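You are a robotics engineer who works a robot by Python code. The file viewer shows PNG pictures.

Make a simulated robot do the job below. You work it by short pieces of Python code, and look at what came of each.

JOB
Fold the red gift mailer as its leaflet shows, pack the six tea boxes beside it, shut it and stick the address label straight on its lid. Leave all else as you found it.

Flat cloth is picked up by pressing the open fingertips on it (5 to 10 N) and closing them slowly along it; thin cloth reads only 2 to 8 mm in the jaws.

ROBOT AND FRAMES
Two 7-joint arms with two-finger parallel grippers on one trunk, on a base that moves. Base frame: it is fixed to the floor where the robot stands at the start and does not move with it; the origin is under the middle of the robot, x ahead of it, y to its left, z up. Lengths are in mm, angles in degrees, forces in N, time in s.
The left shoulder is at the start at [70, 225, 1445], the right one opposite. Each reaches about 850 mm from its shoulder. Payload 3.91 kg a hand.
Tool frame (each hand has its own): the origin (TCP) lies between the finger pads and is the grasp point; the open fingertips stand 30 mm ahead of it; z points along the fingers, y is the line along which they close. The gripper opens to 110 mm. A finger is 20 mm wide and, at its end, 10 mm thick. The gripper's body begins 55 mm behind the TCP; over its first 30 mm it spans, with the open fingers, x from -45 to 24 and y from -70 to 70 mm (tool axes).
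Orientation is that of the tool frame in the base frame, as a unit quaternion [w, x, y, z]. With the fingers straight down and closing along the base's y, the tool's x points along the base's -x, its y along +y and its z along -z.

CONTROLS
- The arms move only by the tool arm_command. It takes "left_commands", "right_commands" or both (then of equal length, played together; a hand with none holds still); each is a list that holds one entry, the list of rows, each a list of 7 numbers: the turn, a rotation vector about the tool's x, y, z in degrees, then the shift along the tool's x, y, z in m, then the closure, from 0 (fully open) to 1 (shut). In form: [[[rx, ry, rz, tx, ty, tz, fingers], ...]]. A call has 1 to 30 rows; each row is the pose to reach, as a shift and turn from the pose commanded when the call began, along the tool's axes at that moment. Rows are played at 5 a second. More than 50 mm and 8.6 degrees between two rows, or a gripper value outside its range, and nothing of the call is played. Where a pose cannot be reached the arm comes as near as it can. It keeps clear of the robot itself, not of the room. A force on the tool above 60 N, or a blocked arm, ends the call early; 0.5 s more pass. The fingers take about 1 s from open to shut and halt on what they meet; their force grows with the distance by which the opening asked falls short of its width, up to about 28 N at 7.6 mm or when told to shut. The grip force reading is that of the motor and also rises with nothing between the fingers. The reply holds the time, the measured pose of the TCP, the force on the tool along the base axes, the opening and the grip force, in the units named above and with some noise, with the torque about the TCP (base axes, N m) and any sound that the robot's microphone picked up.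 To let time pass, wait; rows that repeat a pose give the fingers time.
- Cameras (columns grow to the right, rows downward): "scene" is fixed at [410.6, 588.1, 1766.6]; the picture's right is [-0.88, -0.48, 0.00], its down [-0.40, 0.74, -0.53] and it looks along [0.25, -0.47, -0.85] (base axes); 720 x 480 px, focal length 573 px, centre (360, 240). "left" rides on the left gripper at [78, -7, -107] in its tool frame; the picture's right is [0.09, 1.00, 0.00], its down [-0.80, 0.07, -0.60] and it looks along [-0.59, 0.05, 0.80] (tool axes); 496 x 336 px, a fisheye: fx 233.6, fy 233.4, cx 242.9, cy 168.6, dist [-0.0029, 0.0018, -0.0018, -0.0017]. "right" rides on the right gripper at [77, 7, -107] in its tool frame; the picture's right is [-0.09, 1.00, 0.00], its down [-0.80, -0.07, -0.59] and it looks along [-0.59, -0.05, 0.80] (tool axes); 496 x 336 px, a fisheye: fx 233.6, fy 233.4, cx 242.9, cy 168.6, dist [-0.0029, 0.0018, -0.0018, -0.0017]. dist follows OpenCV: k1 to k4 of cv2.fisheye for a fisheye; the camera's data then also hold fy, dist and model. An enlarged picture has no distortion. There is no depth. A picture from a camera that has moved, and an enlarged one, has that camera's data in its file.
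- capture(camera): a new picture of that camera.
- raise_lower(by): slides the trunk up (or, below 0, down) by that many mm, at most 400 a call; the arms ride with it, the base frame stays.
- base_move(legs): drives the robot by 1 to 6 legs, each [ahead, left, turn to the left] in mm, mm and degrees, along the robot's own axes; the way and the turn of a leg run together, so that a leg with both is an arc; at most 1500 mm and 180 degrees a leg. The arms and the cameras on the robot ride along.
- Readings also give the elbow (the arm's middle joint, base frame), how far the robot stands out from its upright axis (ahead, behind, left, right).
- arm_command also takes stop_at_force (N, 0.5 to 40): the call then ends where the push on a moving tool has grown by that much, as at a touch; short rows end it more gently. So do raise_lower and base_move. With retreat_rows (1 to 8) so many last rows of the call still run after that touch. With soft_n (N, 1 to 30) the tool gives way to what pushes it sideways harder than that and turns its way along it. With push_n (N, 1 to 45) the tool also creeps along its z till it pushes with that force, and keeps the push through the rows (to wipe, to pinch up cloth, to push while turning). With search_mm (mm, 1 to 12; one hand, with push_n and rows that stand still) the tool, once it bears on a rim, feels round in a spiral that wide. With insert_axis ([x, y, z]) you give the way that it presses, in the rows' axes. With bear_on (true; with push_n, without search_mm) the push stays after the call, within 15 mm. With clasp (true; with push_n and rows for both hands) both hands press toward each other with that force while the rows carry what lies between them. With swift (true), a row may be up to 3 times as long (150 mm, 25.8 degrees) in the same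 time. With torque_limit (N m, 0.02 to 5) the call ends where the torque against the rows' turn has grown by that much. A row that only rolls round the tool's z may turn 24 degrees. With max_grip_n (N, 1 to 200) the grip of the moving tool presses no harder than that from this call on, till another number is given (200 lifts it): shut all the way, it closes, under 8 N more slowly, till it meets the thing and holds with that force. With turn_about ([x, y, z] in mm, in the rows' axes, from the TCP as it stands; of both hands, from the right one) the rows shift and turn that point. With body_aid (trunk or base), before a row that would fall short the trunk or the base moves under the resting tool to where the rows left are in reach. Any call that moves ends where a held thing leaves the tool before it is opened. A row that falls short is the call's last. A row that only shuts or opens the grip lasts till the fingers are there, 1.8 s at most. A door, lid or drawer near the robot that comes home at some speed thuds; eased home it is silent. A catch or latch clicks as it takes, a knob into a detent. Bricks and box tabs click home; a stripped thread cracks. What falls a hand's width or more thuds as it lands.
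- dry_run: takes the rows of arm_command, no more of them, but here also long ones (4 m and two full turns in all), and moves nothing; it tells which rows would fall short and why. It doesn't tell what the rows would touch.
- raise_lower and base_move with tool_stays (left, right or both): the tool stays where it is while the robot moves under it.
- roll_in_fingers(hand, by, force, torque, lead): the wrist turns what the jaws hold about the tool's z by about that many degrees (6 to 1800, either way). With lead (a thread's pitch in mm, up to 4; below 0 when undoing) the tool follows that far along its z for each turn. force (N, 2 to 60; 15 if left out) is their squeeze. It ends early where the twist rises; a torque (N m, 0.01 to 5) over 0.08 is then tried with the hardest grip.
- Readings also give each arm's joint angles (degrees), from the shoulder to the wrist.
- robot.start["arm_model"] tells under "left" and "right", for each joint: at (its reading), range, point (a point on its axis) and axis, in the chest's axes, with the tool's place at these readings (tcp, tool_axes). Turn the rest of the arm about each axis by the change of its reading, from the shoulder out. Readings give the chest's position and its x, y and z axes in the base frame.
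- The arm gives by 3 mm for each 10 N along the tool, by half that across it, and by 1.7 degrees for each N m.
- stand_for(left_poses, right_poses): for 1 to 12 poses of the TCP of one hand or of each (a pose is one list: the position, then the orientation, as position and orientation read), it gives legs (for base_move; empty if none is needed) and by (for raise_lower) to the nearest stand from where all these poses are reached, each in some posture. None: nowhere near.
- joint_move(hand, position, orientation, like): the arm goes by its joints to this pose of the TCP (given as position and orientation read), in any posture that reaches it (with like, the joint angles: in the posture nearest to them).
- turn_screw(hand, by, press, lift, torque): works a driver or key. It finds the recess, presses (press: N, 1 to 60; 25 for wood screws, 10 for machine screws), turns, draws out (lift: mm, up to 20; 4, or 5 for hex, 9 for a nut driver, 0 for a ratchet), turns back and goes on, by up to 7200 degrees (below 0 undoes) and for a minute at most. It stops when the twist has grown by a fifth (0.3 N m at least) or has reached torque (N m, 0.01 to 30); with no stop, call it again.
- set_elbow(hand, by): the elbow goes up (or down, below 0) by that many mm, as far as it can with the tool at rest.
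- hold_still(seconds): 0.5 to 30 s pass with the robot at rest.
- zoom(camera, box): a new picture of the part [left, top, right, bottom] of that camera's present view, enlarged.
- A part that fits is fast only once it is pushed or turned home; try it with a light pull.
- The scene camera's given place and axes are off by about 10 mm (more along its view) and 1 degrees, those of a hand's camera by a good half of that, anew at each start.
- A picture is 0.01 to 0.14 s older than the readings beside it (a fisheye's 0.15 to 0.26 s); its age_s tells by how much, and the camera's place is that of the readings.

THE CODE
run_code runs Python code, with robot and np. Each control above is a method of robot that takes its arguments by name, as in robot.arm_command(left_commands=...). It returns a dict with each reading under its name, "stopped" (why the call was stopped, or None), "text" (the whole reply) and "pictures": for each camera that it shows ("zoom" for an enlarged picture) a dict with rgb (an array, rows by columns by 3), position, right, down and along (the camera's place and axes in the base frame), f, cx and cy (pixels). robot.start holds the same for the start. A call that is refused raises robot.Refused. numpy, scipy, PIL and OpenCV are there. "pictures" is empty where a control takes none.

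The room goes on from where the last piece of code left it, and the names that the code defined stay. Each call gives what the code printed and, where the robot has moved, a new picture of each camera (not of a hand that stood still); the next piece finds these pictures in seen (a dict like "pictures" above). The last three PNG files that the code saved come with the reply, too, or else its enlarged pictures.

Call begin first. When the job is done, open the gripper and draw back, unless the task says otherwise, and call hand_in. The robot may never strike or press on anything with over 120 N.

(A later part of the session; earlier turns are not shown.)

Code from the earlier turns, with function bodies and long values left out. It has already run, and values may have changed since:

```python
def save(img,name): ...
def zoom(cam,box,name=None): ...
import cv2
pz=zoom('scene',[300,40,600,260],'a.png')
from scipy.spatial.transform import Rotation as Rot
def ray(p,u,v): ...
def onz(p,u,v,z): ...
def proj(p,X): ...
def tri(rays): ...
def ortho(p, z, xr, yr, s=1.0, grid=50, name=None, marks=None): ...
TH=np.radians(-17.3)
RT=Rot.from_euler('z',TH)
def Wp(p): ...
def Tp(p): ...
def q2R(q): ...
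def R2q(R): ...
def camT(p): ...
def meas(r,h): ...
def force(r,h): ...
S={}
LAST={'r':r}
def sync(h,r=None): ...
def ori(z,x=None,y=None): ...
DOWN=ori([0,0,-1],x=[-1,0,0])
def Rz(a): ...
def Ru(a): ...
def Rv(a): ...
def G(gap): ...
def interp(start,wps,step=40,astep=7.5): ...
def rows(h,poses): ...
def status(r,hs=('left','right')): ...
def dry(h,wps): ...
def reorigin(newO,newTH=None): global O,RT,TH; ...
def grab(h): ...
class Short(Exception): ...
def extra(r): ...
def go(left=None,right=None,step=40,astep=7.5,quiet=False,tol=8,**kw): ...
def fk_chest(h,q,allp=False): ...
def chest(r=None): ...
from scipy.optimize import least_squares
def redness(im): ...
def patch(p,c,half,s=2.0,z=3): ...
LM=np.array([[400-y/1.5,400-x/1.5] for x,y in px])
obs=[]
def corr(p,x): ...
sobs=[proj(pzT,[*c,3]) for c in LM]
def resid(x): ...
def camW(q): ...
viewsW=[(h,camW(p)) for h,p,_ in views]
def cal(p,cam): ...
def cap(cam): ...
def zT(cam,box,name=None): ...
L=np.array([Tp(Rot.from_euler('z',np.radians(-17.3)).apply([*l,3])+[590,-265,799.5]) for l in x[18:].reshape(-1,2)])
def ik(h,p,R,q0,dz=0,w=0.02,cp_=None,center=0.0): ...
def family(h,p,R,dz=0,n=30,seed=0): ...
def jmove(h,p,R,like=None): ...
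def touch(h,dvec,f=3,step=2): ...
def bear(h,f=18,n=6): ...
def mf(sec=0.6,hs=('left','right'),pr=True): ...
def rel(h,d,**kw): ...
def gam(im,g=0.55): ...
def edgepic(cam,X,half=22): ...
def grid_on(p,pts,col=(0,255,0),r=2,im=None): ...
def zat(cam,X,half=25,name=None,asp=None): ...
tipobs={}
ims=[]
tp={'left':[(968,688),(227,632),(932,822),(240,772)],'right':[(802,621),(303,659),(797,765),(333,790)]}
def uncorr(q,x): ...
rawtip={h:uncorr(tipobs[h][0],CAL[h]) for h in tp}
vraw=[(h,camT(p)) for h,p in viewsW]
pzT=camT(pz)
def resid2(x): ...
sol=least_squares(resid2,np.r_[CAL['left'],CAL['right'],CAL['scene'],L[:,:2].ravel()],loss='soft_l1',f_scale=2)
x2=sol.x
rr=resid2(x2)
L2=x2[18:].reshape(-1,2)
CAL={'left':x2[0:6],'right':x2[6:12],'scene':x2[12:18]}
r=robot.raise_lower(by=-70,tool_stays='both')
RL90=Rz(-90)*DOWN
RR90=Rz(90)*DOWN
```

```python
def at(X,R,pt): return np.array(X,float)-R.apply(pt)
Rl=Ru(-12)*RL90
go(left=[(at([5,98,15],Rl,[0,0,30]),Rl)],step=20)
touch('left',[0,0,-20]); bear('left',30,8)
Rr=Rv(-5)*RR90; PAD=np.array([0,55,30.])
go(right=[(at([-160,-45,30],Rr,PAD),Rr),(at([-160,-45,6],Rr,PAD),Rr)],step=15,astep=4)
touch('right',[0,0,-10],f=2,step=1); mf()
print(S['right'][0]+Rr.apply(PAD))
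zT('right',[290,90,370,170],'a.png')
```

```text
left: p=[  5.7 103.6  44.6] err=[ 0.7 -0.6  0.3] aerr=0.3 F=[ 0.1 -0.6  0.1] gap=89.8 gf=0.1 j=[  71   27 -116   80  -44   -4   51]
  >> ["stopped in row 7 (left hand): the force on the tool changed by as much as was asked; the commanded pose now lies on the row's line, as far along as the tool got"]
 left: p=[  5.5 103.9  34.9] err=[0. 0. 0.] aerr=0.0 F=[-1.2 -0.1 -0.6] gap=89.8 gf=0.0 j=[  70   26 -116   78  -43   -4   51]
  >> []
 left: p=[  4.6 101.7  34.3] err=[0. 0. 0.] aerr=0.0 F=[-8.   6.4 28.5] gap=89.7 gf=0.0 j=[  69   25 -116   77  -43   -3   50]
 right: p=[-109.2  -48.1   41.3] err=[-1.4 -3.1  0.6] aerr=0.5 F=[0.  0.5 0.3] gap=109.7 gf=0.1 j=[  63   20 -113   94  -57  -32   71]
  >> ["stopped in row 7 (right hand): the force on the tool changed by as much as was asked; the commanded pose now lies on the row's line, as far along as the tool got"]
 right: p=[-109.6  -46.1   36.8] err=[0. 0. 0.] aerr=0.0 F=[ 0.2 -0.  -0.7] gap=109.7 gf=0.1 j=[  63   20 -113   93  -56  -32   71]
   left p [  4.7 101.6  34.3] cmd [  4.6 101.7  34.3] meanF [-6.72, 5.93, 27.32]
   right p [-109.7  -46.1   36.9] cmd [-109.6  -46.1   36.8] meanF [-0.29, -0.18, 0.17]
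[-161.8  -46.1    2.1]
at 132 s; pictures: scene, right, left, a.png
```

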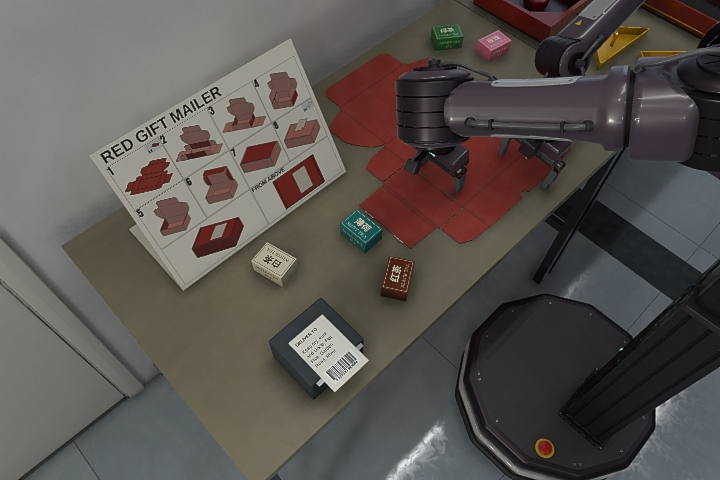

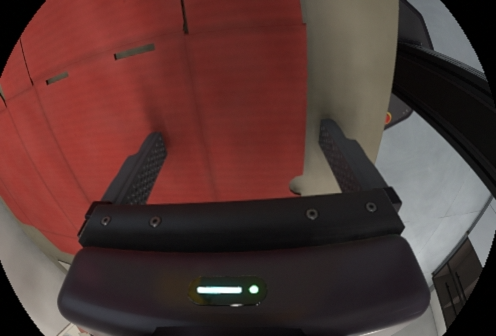

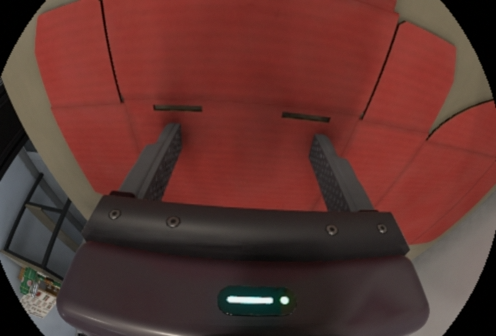

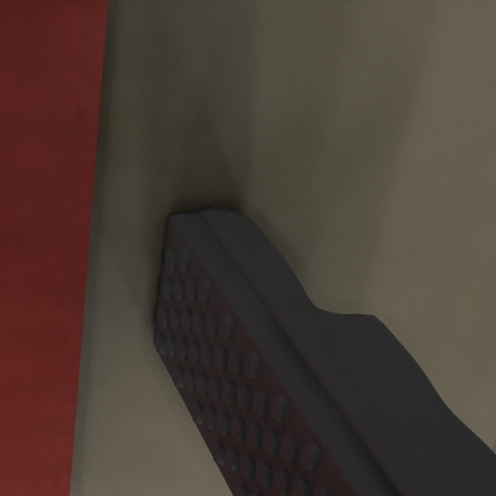

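```python
def stepf(h,d,n=3,R=None):
    p=S[h][0]+np.array(d,float); k=max(1,int(np.ceil(np.linalg.norm(d)/3)))
    wps=[(S[h][0]+np.array(d,float)*(i+1)/k,R) for i in range(k)]+[(p,R)]*n
    r=go(**{h:wps},quiet=True,tol=15)
    key=h+'_mean force'; f=RT.inv().apply(r[key]) if key in r else force(r,h)
    return f
f=stepf('right',[0,0,-0.4]); print(f)
if f[2]<0.8: f=stepf('right',[0,0,-0.4]); print(f)
f=stepf('right',[8,0,0]); print(f)
for i in range(10):
    f=stepf('right',[1,0,0.25*(f[2]>2.5)-0.25*(f[2]<0.5)]); print(f,S['right'][0],meas(LAST['r'],'right')[0])
    if f[0]<-8: break
zT('right',[290,90,370,170],'a.png')
p0=S['right'][0].copy(); prev=p0
for ph in (3,6,9,13,17,22,27,33,40):
    a=np.radians(ph); p=p0+[73*(1-np.cos(a))+0.02*ph,0,73*np.sin(a)]
    f=stepf('right',p-S['right'][0]); print(ph,f,meas(LAST['r'],'right')[0]-p0)
    if f[0]>-0.5 or f[0]<-16: break
zT('right',[290,90,370,170],'b.png')
```

```text
[ 0.2 -0.   0.1]
[ 0.8 -1.3  2.4]
[-0.8 -0.2  2.9]
[-0.1 -0.4  0.8] [-100.6  -46.1   36.2] [-99.1 -46.3  36. ]
[-2.1  1.   1.8] [-99.6 -46.1  36.2] [-98.6 -46.6  35.7]
[-2.4  0.3  0.4] [-98.6 -46.1  36.2] [-98.8 -46.7  35.6]
[-2.7 -0.3  2.2] [-97.6 -46.1  36. ] [-98.6 -46.6  35.3]
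[-4.1 -0.4  1.7] [-96.6 -46.1  36. ] [-98.4 -46.6  35.2]
[-5.5 -0.5  0.8] [-95.6 -46.1  36. ] [-97.  -47.   35.6]
[-7.7 -1.   3.1] [-94.6 -46.1  36. ] [-96.6 -46.9  35.1]
[-7.8 -1.   2. ] [-93.6 -46.1  36.2] [-96.5 -47.   35.2]
[-8.7 -1.5  1.9] [-92.6 -46.1  36.2] [-95.6 -48.   34.8]
3 [-7.1 -2.8 -1.2] [-1.4 -3.3  2. ]
6 [-6.6 -2.6 -1.5] [-1.1 -3.4  3.7]
9 [-6.  -3.2 -1.5] [-0.6 -3.1  9.2]
13 [-6.3 -2.3 -1.9] [-0.5 -2.9 13.8]
17 [-6.1 -3.2 -2.1] [ 1.8 -4.5 18.3]
22 [-6.6 -2.2 -1.7] [ 4.1 -2.5 24.2]
27 [-6.9 -3.2 -1.6] [ 6.6 -2.8 30.5]
33 [-6.5 -3.2 -0.9] [ 9.9 -2.3 37.8]
40 [-7.2 -3.1  0.2] [16.  -3.2 45.4]
at 154 s; pictures: scene, right, a.png, b.png
```

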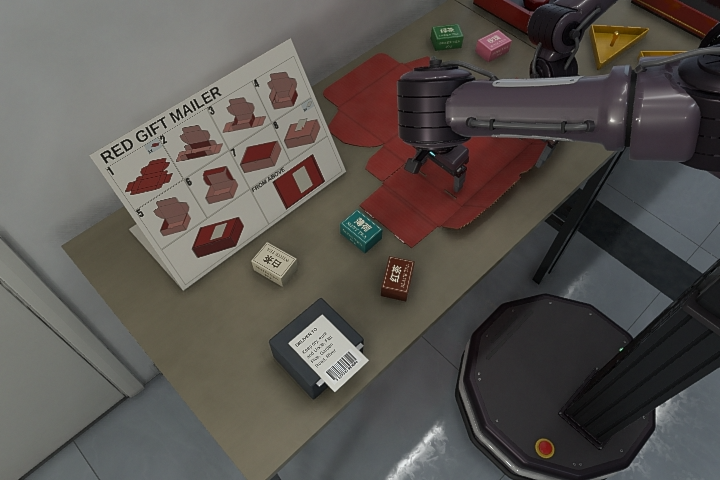

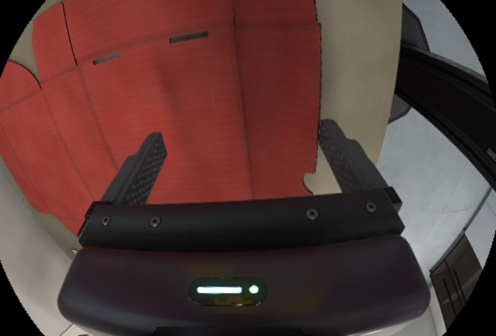

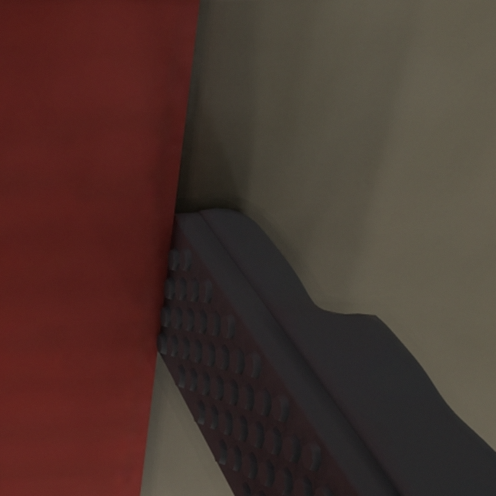

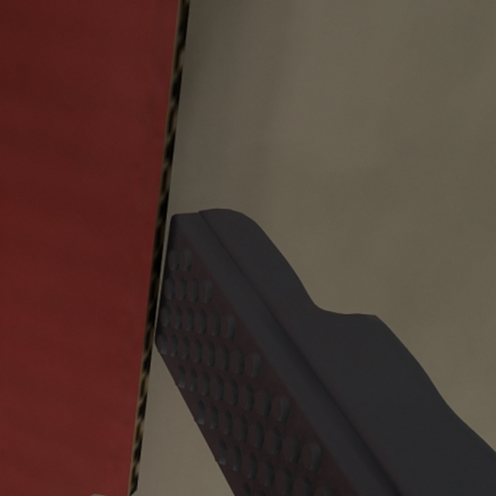

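```python
for ph in (47,54,61,68):
    a=np.radians(ph); p=p0+[73*(1-np.cos(a))+0.8-(ph-40)*0.06,0,73*np.sin(a)-(ph-40)*0.15]
    f=stepf('right',p-S['right'][0]); print(ph,f,meas(LAST['r'],'right')[0]+Rr.apply(PAD))
    if f[0]>-0.5 or f[0]<-16: break
else:
    for u,z in ((-98,62),(-88,61),(-78,60),(-70,59),(-64,58)):
        f=stepf('right',at([u,-46,z],Rr,PAD)-S['right'][0]); print(f,meas(LAST['r'],'right')[0]+Rr.apply(PAD))
        if np.linalg.norm(f)>18: break
zT('scene',[400,110,620,260],'a.png')
```

```text
47 [-7.1 -1.1  1.1] [-122.5  -48.1   52.8]
54 [-6.8 -1.7  2.1] [-116.2  -47.6   57.7]
61 [-5.7 -0.5  2.3] [-108.6  -47.9   61.4]
68 [-4.8 -0.7  2.5] [-100.7  -48.8   65.1]
[-4.3 -0.4  2. ] [-97.7 -47.3  62.4]
[-3.6  0.1  2. ] [-88.7 -46.6  60.3]
[-3.6 -0.3  1.9] [-77.5 -46.7  58.5]
[-3.7 -0.4  2.4] [-71.  -46.7  58.4]
[-3.4 -0.   2.3] [-64.2 -46.6  56.7]
at 166 s; pictures: scene, right, a.png
```

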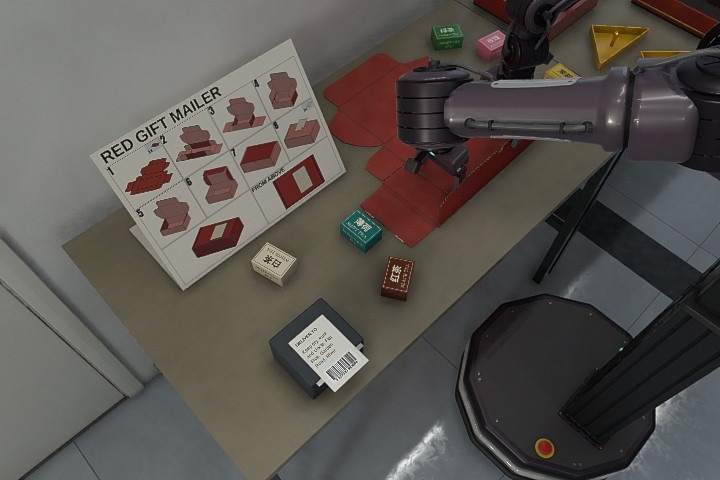

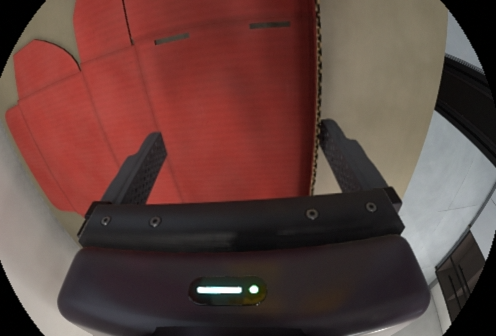

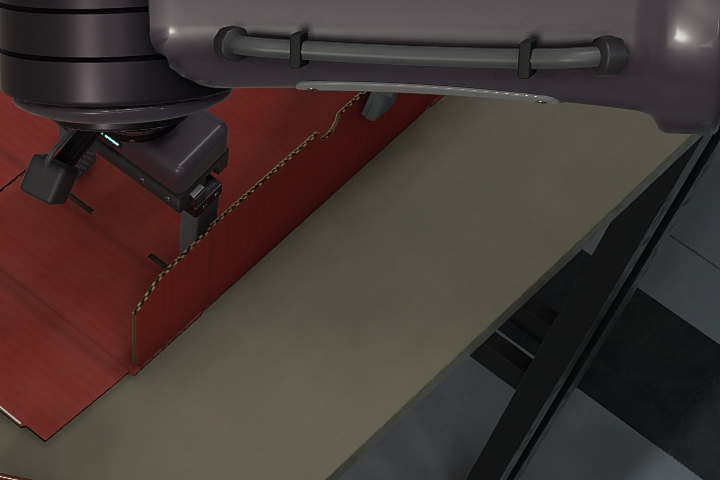

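```python
for u,z in ((-70,58),(-78,58),(-86,58),(-94,57),(-102,56),(-112,55),(-125,55)):
    f=stepf('right',at([u,-46,z],Rr,PAD)-S['right'][0]); print(f,meas(LAST['r'],'right')[0]+Rr.apply(PAD))
def wallguide(p,hinge_pt,axis,out,length,halfw,angs,im=None):
    im=np.ascontiguousarray(p['rgb'].copy()) if im is None else im
    for k,an in enumerate(angs):
        a=np.radians(an); c=np.array(hinge_pt)+length*(np.array(out)*np.cos(a)+np.array([0,0,1])*np.sin(a))
        pts=proj(p,np.array([c+np.array(axis)*t for t in np.linspace(-halfw,halfw,20)]))
        cv2.polylines(im,[np.round(pts*16).astype(np.int32)],False,(0,255,0) if an!=90 else (255,255,0),1,cv2.LINE_AA,4)
        cv2.putText(im,str(an),tuple(pts[-1].astype(int)),0,0.4,(255,255,255),1)
    return im
z=zT('scene',[400,110,620,260]); save(wallguide(z,[-79,0,2],[0,1,0],[-1,0,0],73,122,(60,70,80,90,100)),'a.png')
z=zT('right',[150,0,400,200]); save(wallguide(z,[-79,0,2],[0,1,0],[-1,0,0],73,122,(60,70,80,90,100)),'b.png')
```

```text
[-2.7  0.3  1.6] [-68.  -46.2  57.7]
[-1.7 -1.  -0.4] [-77.7 -45.9  56.1]
[-0.6  0.2 -0.1] [-84.6 -45.9  57.1]
[-0.7  0.2 -0.1] [-93.1 -46.7  55.2]
[-0.   0.1 -0.1] [-100.2  -45.1   53.5]
[-0.1  0.1 -0.2] [-111.5  -47.    52.6]
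[-0. -0.  0.] [-123.   -46.1   54. ]
at 175 s; pictures: scene, right, a.png, b.png
```

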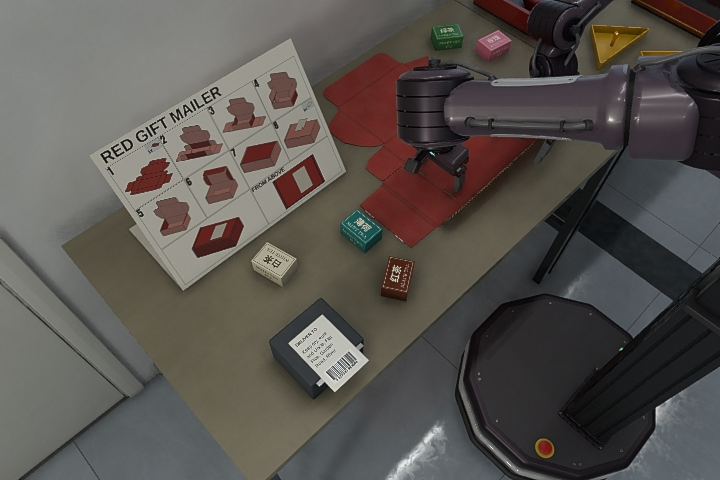

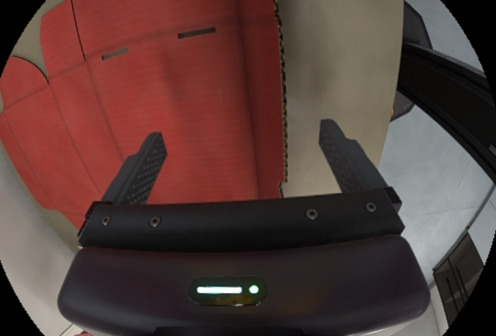

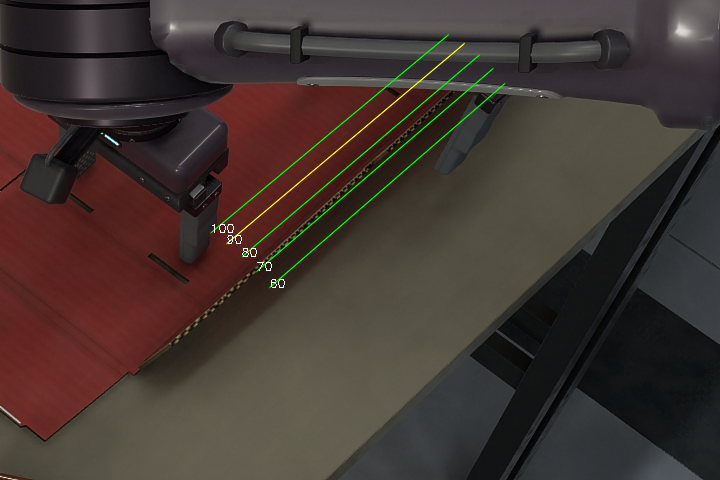

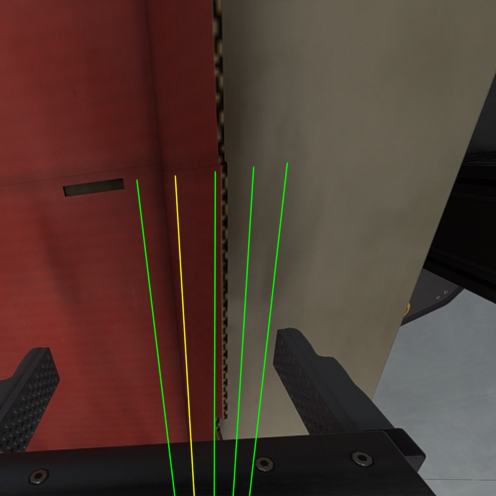

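```python
REF=cal(pz,'scene')   # blank frame = present T frame at the time of that picture
LMB=L2.copy()
def locate(cams,ids,search=12,verbose=True):
    A=[];B=[]
    for p in cams:
        for li in ids:
            c=LMB[li]; half=14 if li>3 else 20
            t,_=patch(REF,c,half); b,ok=patch(p,c,half+search)
            t=cv2.GaussianBlur(t,(0,0),1.0)
            res=cv2.matchTemplate(b,t,cv2.TM_CCOEFF_NORMED); _,mx,_,(x,y)=cv2.minMaxLoc(res)
            if mx<0.75 or min(x,y)<1 or max(x,y)>res.shape[0]-2: continue
            d=np.array([-(y-2*search)/2,-(x-2*search)/2]); A.append(c);B.append(c+d)
            if verbose: print('  lm',li,c,d,round(mx,2))
    A=np.array(A);B=np.array(B)
    if len(A)<2: print('too few'); return None
    f=lambda x:((Rz(x[2]).as_matrix()[:2,:2]@A.T).T+x[:2]-B).ravel()
    s=least_squares(f,[0,0,0],loss='soft_l1'); print('blank at',np.round(s.x,2).tolist(),'rms',round(float(np.sqrt((s.fun**2).mean())),2),len(A)); return s.x
def follow(x): reorigin(Wp([x[0],x[1],0]),TH+np.radians(x[2]))
def unbear(h,up=15):
    go(**{h:[(S[h][0]+np.array([0,0,up+8.]),)]},step=8,quiet=True,tol=20); sync(h)
unbear('left')
go(left=[(at([32,98,15],Rl,[0,0,30]),Rl,G(60))]*4,step=20)
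touch('left',[0,0,-20]); bear('left',22,8)
xb=locate([cap('left'),cap('right'),zT('scene',[300,40,600,260])],[0,1,2,3,5,6,7,8,10,11,12,13,14,15,16,17,22,23])
```

```text
left: p=[ 31.1 105.4  44. ] err=[-0.9  1.1 -0.3] aerr=0.4 F=[1.1 0.5 0. ] gap=59.7 gf=0.0 j=[  70   25 -114   73  -44   -1   48]
  >> ["stopped in row 6 (left hand): the force on the tool changed by as much as was asked; the commanded pose now lies on the row's line, as far along as the tool got"]
 left: p=[ 31.2 104.9  34.6] err=[0. 0. 0.] aerr=0.0 F=[ 0.1 -0.9  0.2] gap=59.7 gf=0.1 j=[  69   24 -114   72  -44   -1   48]
  >> []
 left: p=[ 31.4 104.6  34.1] err=[0. 0. 0.] aerr=0.0 F=[-5.2  4.8 19.3] gap=60.0 gf=0.6 j=[  69   23 -114   70  -44    0   48]
  lm 0 [ 41.9 116.8] [ 1.  -0.5] 0.88
  lm 1 [-42.3 117.5] [ 4.5 -2. ] 0.96
  lm 10 [132.1 195.4] [2.5 2. ] 1.0
  lm 11 [ 132.3 -192.7] [ -8.5 -10.5] 0.78
  lm 12 [275.7 175.2] [-10.  -8.] 0.86
  lm 13 [ 274.6 -174.6] [ 11.5 -11.5] 0.77
  lm 14 [303.  111.5] [4. 8.] 0.98
  lm 16 [364.6 104.9] [ 10.5 -11. ] 0.96
  lm 2 [  40.9 -116. ] [11. -2.] 0.91
  lm 5 [ 72.  274.2] [-10.5  -7.5] 0.83
  lm 11 [ 132.3 -192.7] [11.5  2. ] 0.99
  lm 13 [ 274.6 -174.6] [4.5 9.5] 0.9
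  lm 14 [303.  111.5] [7.  5.5] 0.95
  lm 15 [ 302.6 -109.1] [9.5 5.5] 0.98
  lm 16 [364.6 104.9] [9.5 8.5] 0.94
  lm 0 [ 41.9 116.8] [ 1.5 -1.5] 0.85
  lm 1 [-42.3 117.5] [ 4.  -3.5] 0.97
  lm 5 [ 72.  274.2] [ 0.  -0.5] 0.99
  lm 6 [-73.3 275. ] [ 0.5 -4. ] 1.0
  lm 7 [  71.4 -271.8] [0. 9.] 0.88
  lm 10 [132.1 195.4] [2.5 1. ] 1.0
  lm 12 [275.7 175.2] [ 4.5 -0.5] 0.96
  lm 14 [303.  111.5] [3.5 5.5] 0.99
  lm 16 [364.6 104.9] [5.  6.5] 1.0
  lm 17 [ 364.8 -101.6] [9.  6.5] 1.0
  lm 22 [ 78.9 196.7] [2. 0.] 0.97
blank at [6.7, -1.96, 1.32] rms 6.22 26
at 181 s; pictures: scene, left, 258_zoom.png
```

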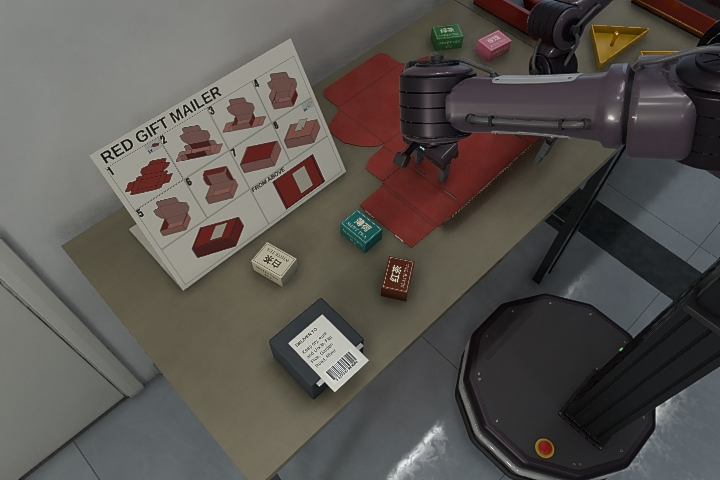

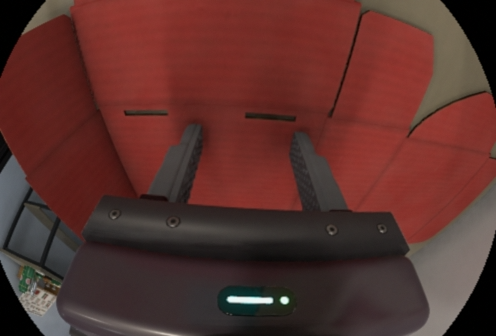

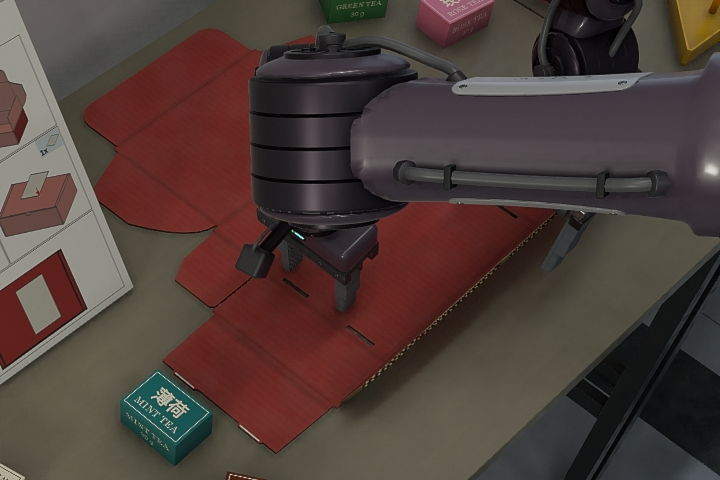

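```python
follow([6.5,-2.0,1.35])
def wallpt(phi,r,hinge=-79,sgn=-1,off=1.5):
    a=np.radians(phi); return hinge+sgn*(r*np.cos(a)+off*np.sin(a)), 1.5+r*np.sin(a)-off*np.cos(a)
Rr=Rv(-5)*RR90
go(right=[(at([-115,-46,56],Rr,PAD),Rr)],step=10,quiet=True)
for ph in (85,100,110,118):
    u,z=wallpt(ph,58); f=stepf('right',at([u,-46,z],Rr,PAD)-S['right'][0]); X=meas(LAST['r'],'right')[0]+Rr.apply(PAD)
    print(ph,f,X,np.degrees(np.arctan2(X[2]-1.5,-79-X[0]))+1.5)
z=zT('right',[150,0,400,200]); a=wallguide(z,[-79,0,2],[0,1,0],[-1,0,0],73,122,(90,100,110,120,130))
go(right=[(at([-75,-46,58],Rr,PAD),),(at([-105,-46,60],Rr,PAD),)],step=6)
robot.hold_still(seconds=2)
z=zT('right',[150,0,400,200]); save(np.hstack([a,wallguide(z,[-79,0,2],[0,1,0],[-1,0,0],73,122,(70,80,90,100))]),'b.png')
z=zT('scene',[400,110,620,260]); save(wallguide(z,[-79,0,2],[0,1,0],[-1,0,0],73,122,(70,80,90,100)),'a.png')
```

```text
85 [-1.9 -0.9  0.2] [-85.  -46.4  58.3] 85.46782550087445
100 [-3.  -0.8 -0.4] [-70.1 -46.4  57.3] 100.55863062299471
110 [-3.5 -1.3 -0. ] [-59.3 -46.5  56.9] 111.02792914088843
118 [-3.8 -0.9  0.8] [-52.8 -46.3  52.4] 118.70880922727562
 right: p=[-52.5 -47.1  94. ] err=[ 0.3 -1.1 -0.7] aerr=0.2 F=[ 0.6 -0.2 -0.8] gap=109.3 gf=0.0 j=[  70   22 -108   93  -63  -24   68]
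at 193 s; pictures: scene, right, b.png, a.png
```

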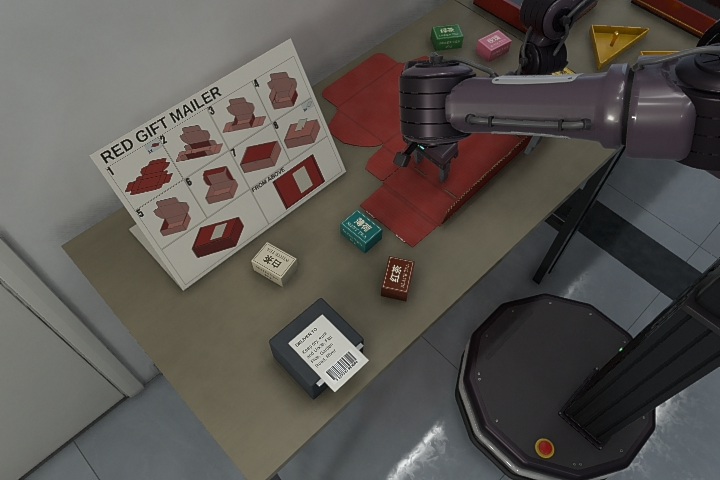

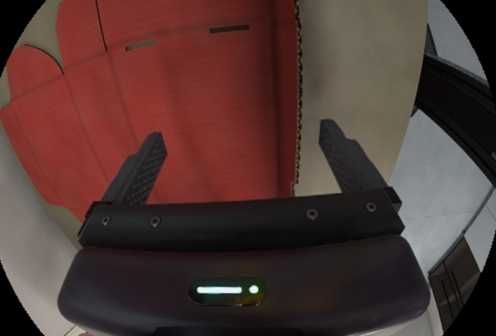

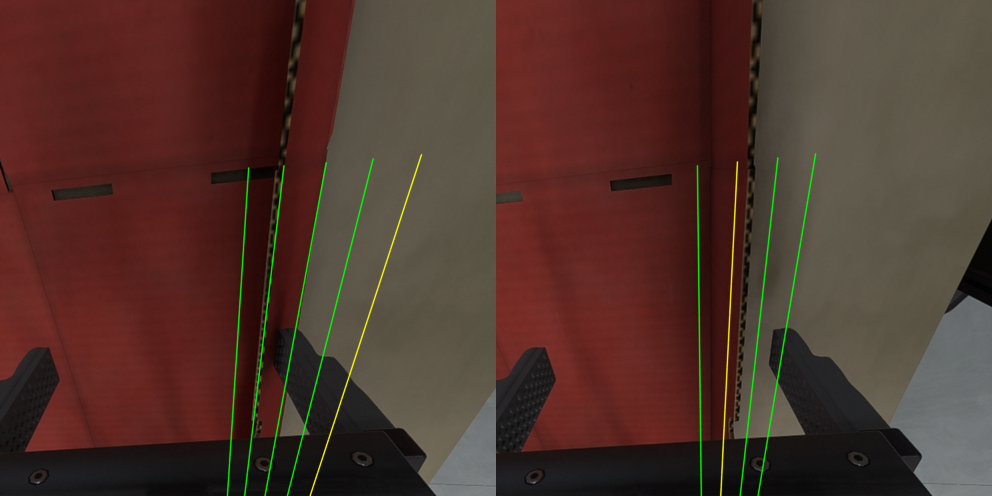

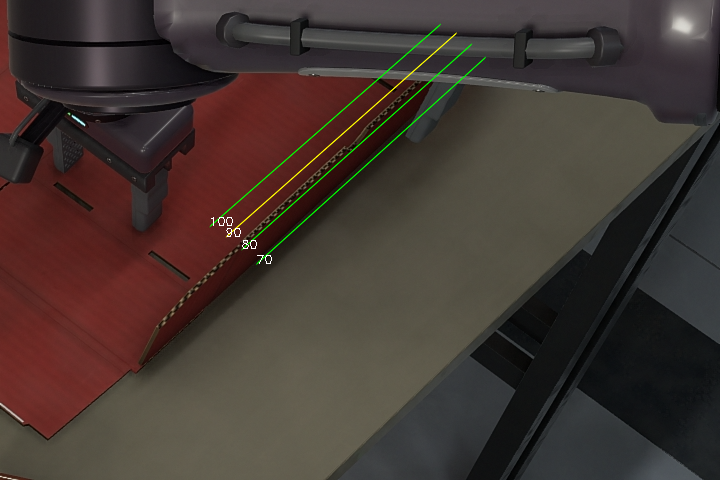

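```python
for ph in (95,110,120,125.5):
    u,z=wallpt(ph,58); f=stepf('right',at([u,-46,z],Rr,PAD)-S['right'][0]); X=meas(LAST['r'],'right')[0]+Rr.apply(PAD)
    print(ph,f,X,np.degrees(np.arctan2(X[2]-1.5,-79-X[0]))+1.5)
z=zT('right',[150,0,400,200]); a=wallguide(z,[-79,0,2],[0,1,0],[-1,0,0],73,122,(90,100,110,120,130))
go(right=[(at([-75,-46,58],Rr,PAD),),(at([-105,-46,60],Rr,PAD),)],step=6)
robot.hold_still(seconds=1)
z=zT('right',[150,0,400,200]); b=wallguide(z,[-79,0,2],[0,1,0],[-1,0,0],73,122,(70,80,90,100))
robot.hold_still(seconds=20)
z=zT('right',[150,0,400,200]); save(np.hstack([a,b,wallguide(z,[-79,0,2],[0,1,0],[-1,0,0],73,122,(70,80,90,100))]),'b.png')
```

```text
95 [-1.2 -0.2  0.1] [-75.1 -46.3  58.2] 95.40466085371402
110 [-2.6  0.2  0.6] [-59.1 -46.3  55.3] 111.80616846964047
120 [-3.5  0.5  0.2] [-51.3 -46.7  52.5] 120.04033071512916
125.5 [-3.2 -0.1  2. ] [-46.1 -47.1  49.9] 125.6633656628629
 right: p=[-51.8 -46.8  93.6] err=[ 1.  -0.8 -1.1] aerr=0.2 F=[0.1 1.2 0.5] gap=109.8 gf=0.1 j=[  70   22 -108   93  -64  -24   68]
at 224 s; pictures: scene, b.png
```

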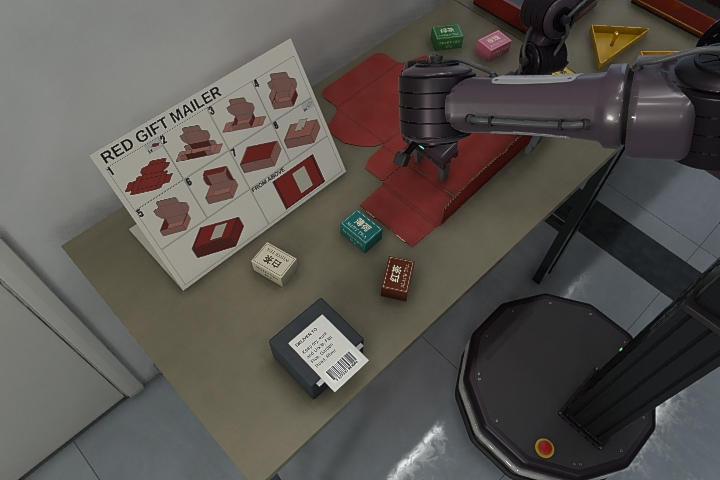

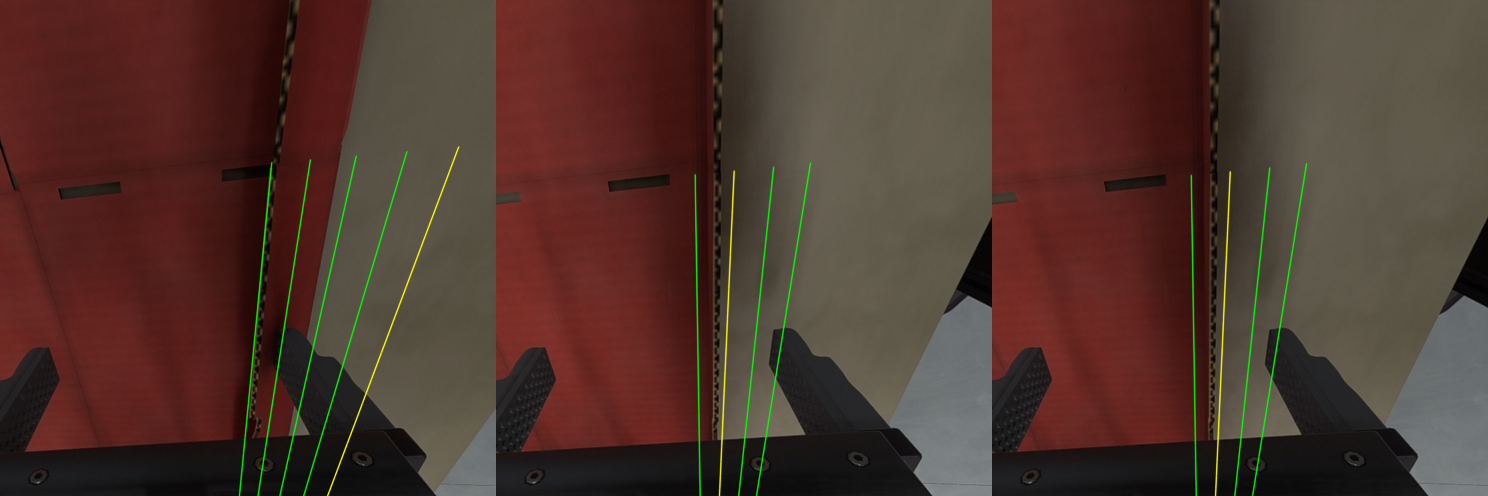

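```python
PAD2=np.array([0,-55,30.]); Rr=RR90
def wallpics(angs=(80,85,90,95,100)):
    z=zT('right',[100,0,400,200]); return wallguide(z,[-79,0,2],[0,1,0],[-1,0,0],73,122,angs)
go(right=[(at([-65,-46,58],Rr,PAD2),Rr)],step=10,quiet=True)
for ph in (90,80,70,62,56):
    u,z=wallpt(ph,58,off=-1.5); f=stepf('right',at([u,-46,z],Rr,PAD2)-S['right'][0]); X=meas(LAST['r'],'right')[0]+Rr.apply(PAD2)
    print(ph,f,X,np.degrees(np.arctan2(X[2]-1.5,-79-X[0]))-1.5)
go(right=[(at([-85,-46,58],Rr,PAD2),),(at([-60,-46,60],Rr,PAD2),),([-79,-46,95],)],step=6)
save(wallpics(),'a.png')
```

```text
90 [ 0.1 -0.2 -0.1] [-75.5 -48.6  59.4] 91.96781833011106
80 [ 0.2 -0.3  0. ] [-86.4 -47.1  59.2] 81.23569937287013
70 [ 1.3 -0.1  0. ] [-96.7 -47.3  56.4] 70.6205600058898
62 [ 1.8 -0.5  0.5] [-103.7  -45.    52.9] 62.87695152287242
56 [1.7 0.4 0.8] [-108.4  -47.4   49.8] 57.20743784874614
 right: p=[-78.  -46.8  92.9] err=[ 1.  -0.8 -2.1] aerr=0.3 F=[-0.   0.5  0.6] gap=109.9 gf=0.1 j=[  69   22 -107   94  -67  -21   70]
at 238 s; pictures: scene, right, a.png
```

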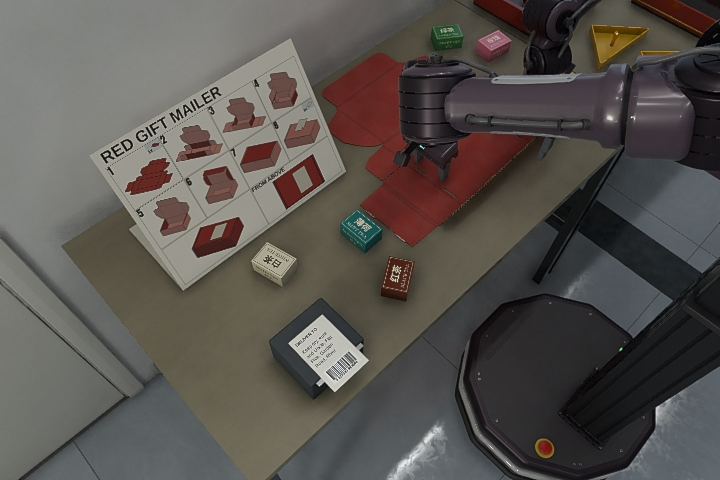

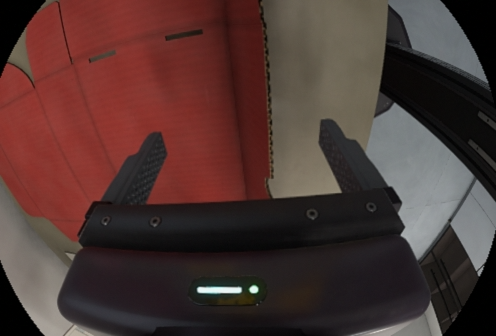

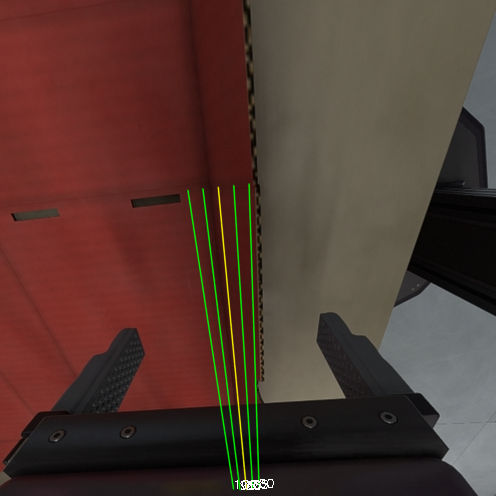

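```python
Rr=Rv(-5)*RR90
go(right=[(at([-110,-46,58],Rr,PAD),Rr)],step=10,quiet=True)
for ph in (95,110,117,121.5):
    u,z=wallpt(ph,58); f=stepf('right',at([u,-46,z],Rr,PAD)-S['right'][0]); X=meas(LAST['r'],'right')[0]+Rr.apply(PAD)
    print(ph,f,X,np.degrees(np.arctan2(X[2]-1.5,-79-X[0]))+1.5)
a=wallpics((110,115,120,125,130))
go(right=[(at([-75,-46,58],Rr,PAD),),(at([-105,-46,60],Rr,PAD),),([-79,-46,95],RR90)],step=6)
save(np.hstack([a,wallpics()]),'a.png')
```

```text
95 [-1.4  0.2  0.3] [-74.9 -46.1  59.1] 95.57278208047958
110 [-2.5 -0.7  0.2] [-59.5 -46.8  55.7] 111.32627689387637
117 [-3.3  0.3  0. ] [-53.7 -47.4  53.5] 117.39499215412059
121.5 [-3.8 -0.2  0.8] [-50.1 -46.4  51.5] 121.5173628309757
 right: p=[-77.  -47.2  95.2] err=[ 2.  -1.2  0.2] aerr=0.2 F=[-0.3  0.6 -0.1] gap=109.7 gf=0.1 j=[  70   22 -107   94  -66  -21   70]
at 250 s; pictures: scene, a.png
```

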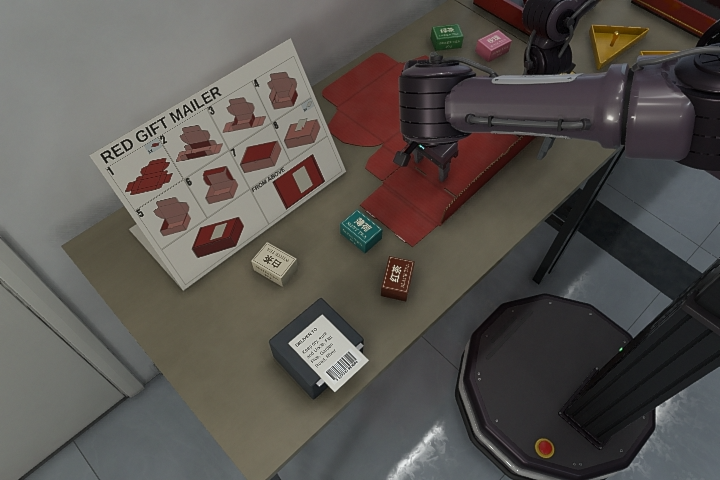

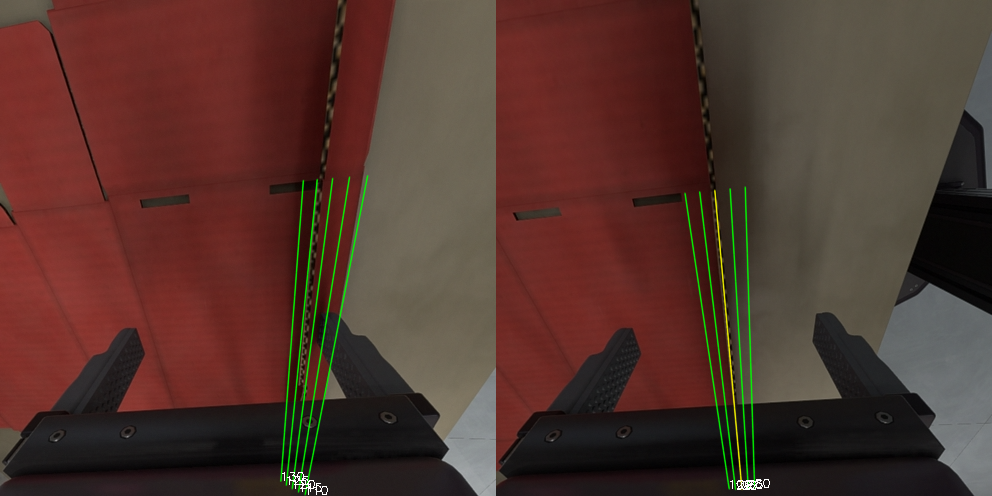

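```python
unbear('left')
go(left=[([-20,150,130],Rl)],right=[([-100,-100,130],RR90)],step=25)
p1=zT('scene',[410,0,620,120]); 
s0=cal(robot.start['pictures']['scene'],'scene')
a=ortho(p1,45,(-100,400),(-450,-100),1.8); b=ortho(p1,0,(-100,400),(-450,-100),1.8)
save(np.hstack([a,b]),'a.png')
p2=zT('scene',[230,190,440,330])
a=ortho(p2,45,(-220,220),(220,600),1.8); b=ortho(p2,0,(-220,220),(220,600),1.8)
save(np.hstack([a,b]),'b.png')
```

```text
left: p=[-20.  151.6 129. ] err=[-0.   1.6 -1. ] aerr=0.3 F=[-0.1  0.2  1.3] gap=60.0 gf=0.1 j=[  79   43 -112  100  -52   -6   55]
 right: p=[ -98.9 -102.1  129.6] err=[ 1.1 -2.1 -0.4] aerr=0.2 F=[ 0.2  0.3 -0.2] gap=109.7 gf=0.1 j=[  73   34 -106  109  -69  -22   72]
at 254 s; pictures: scene, right, left, a.png, b.png
```

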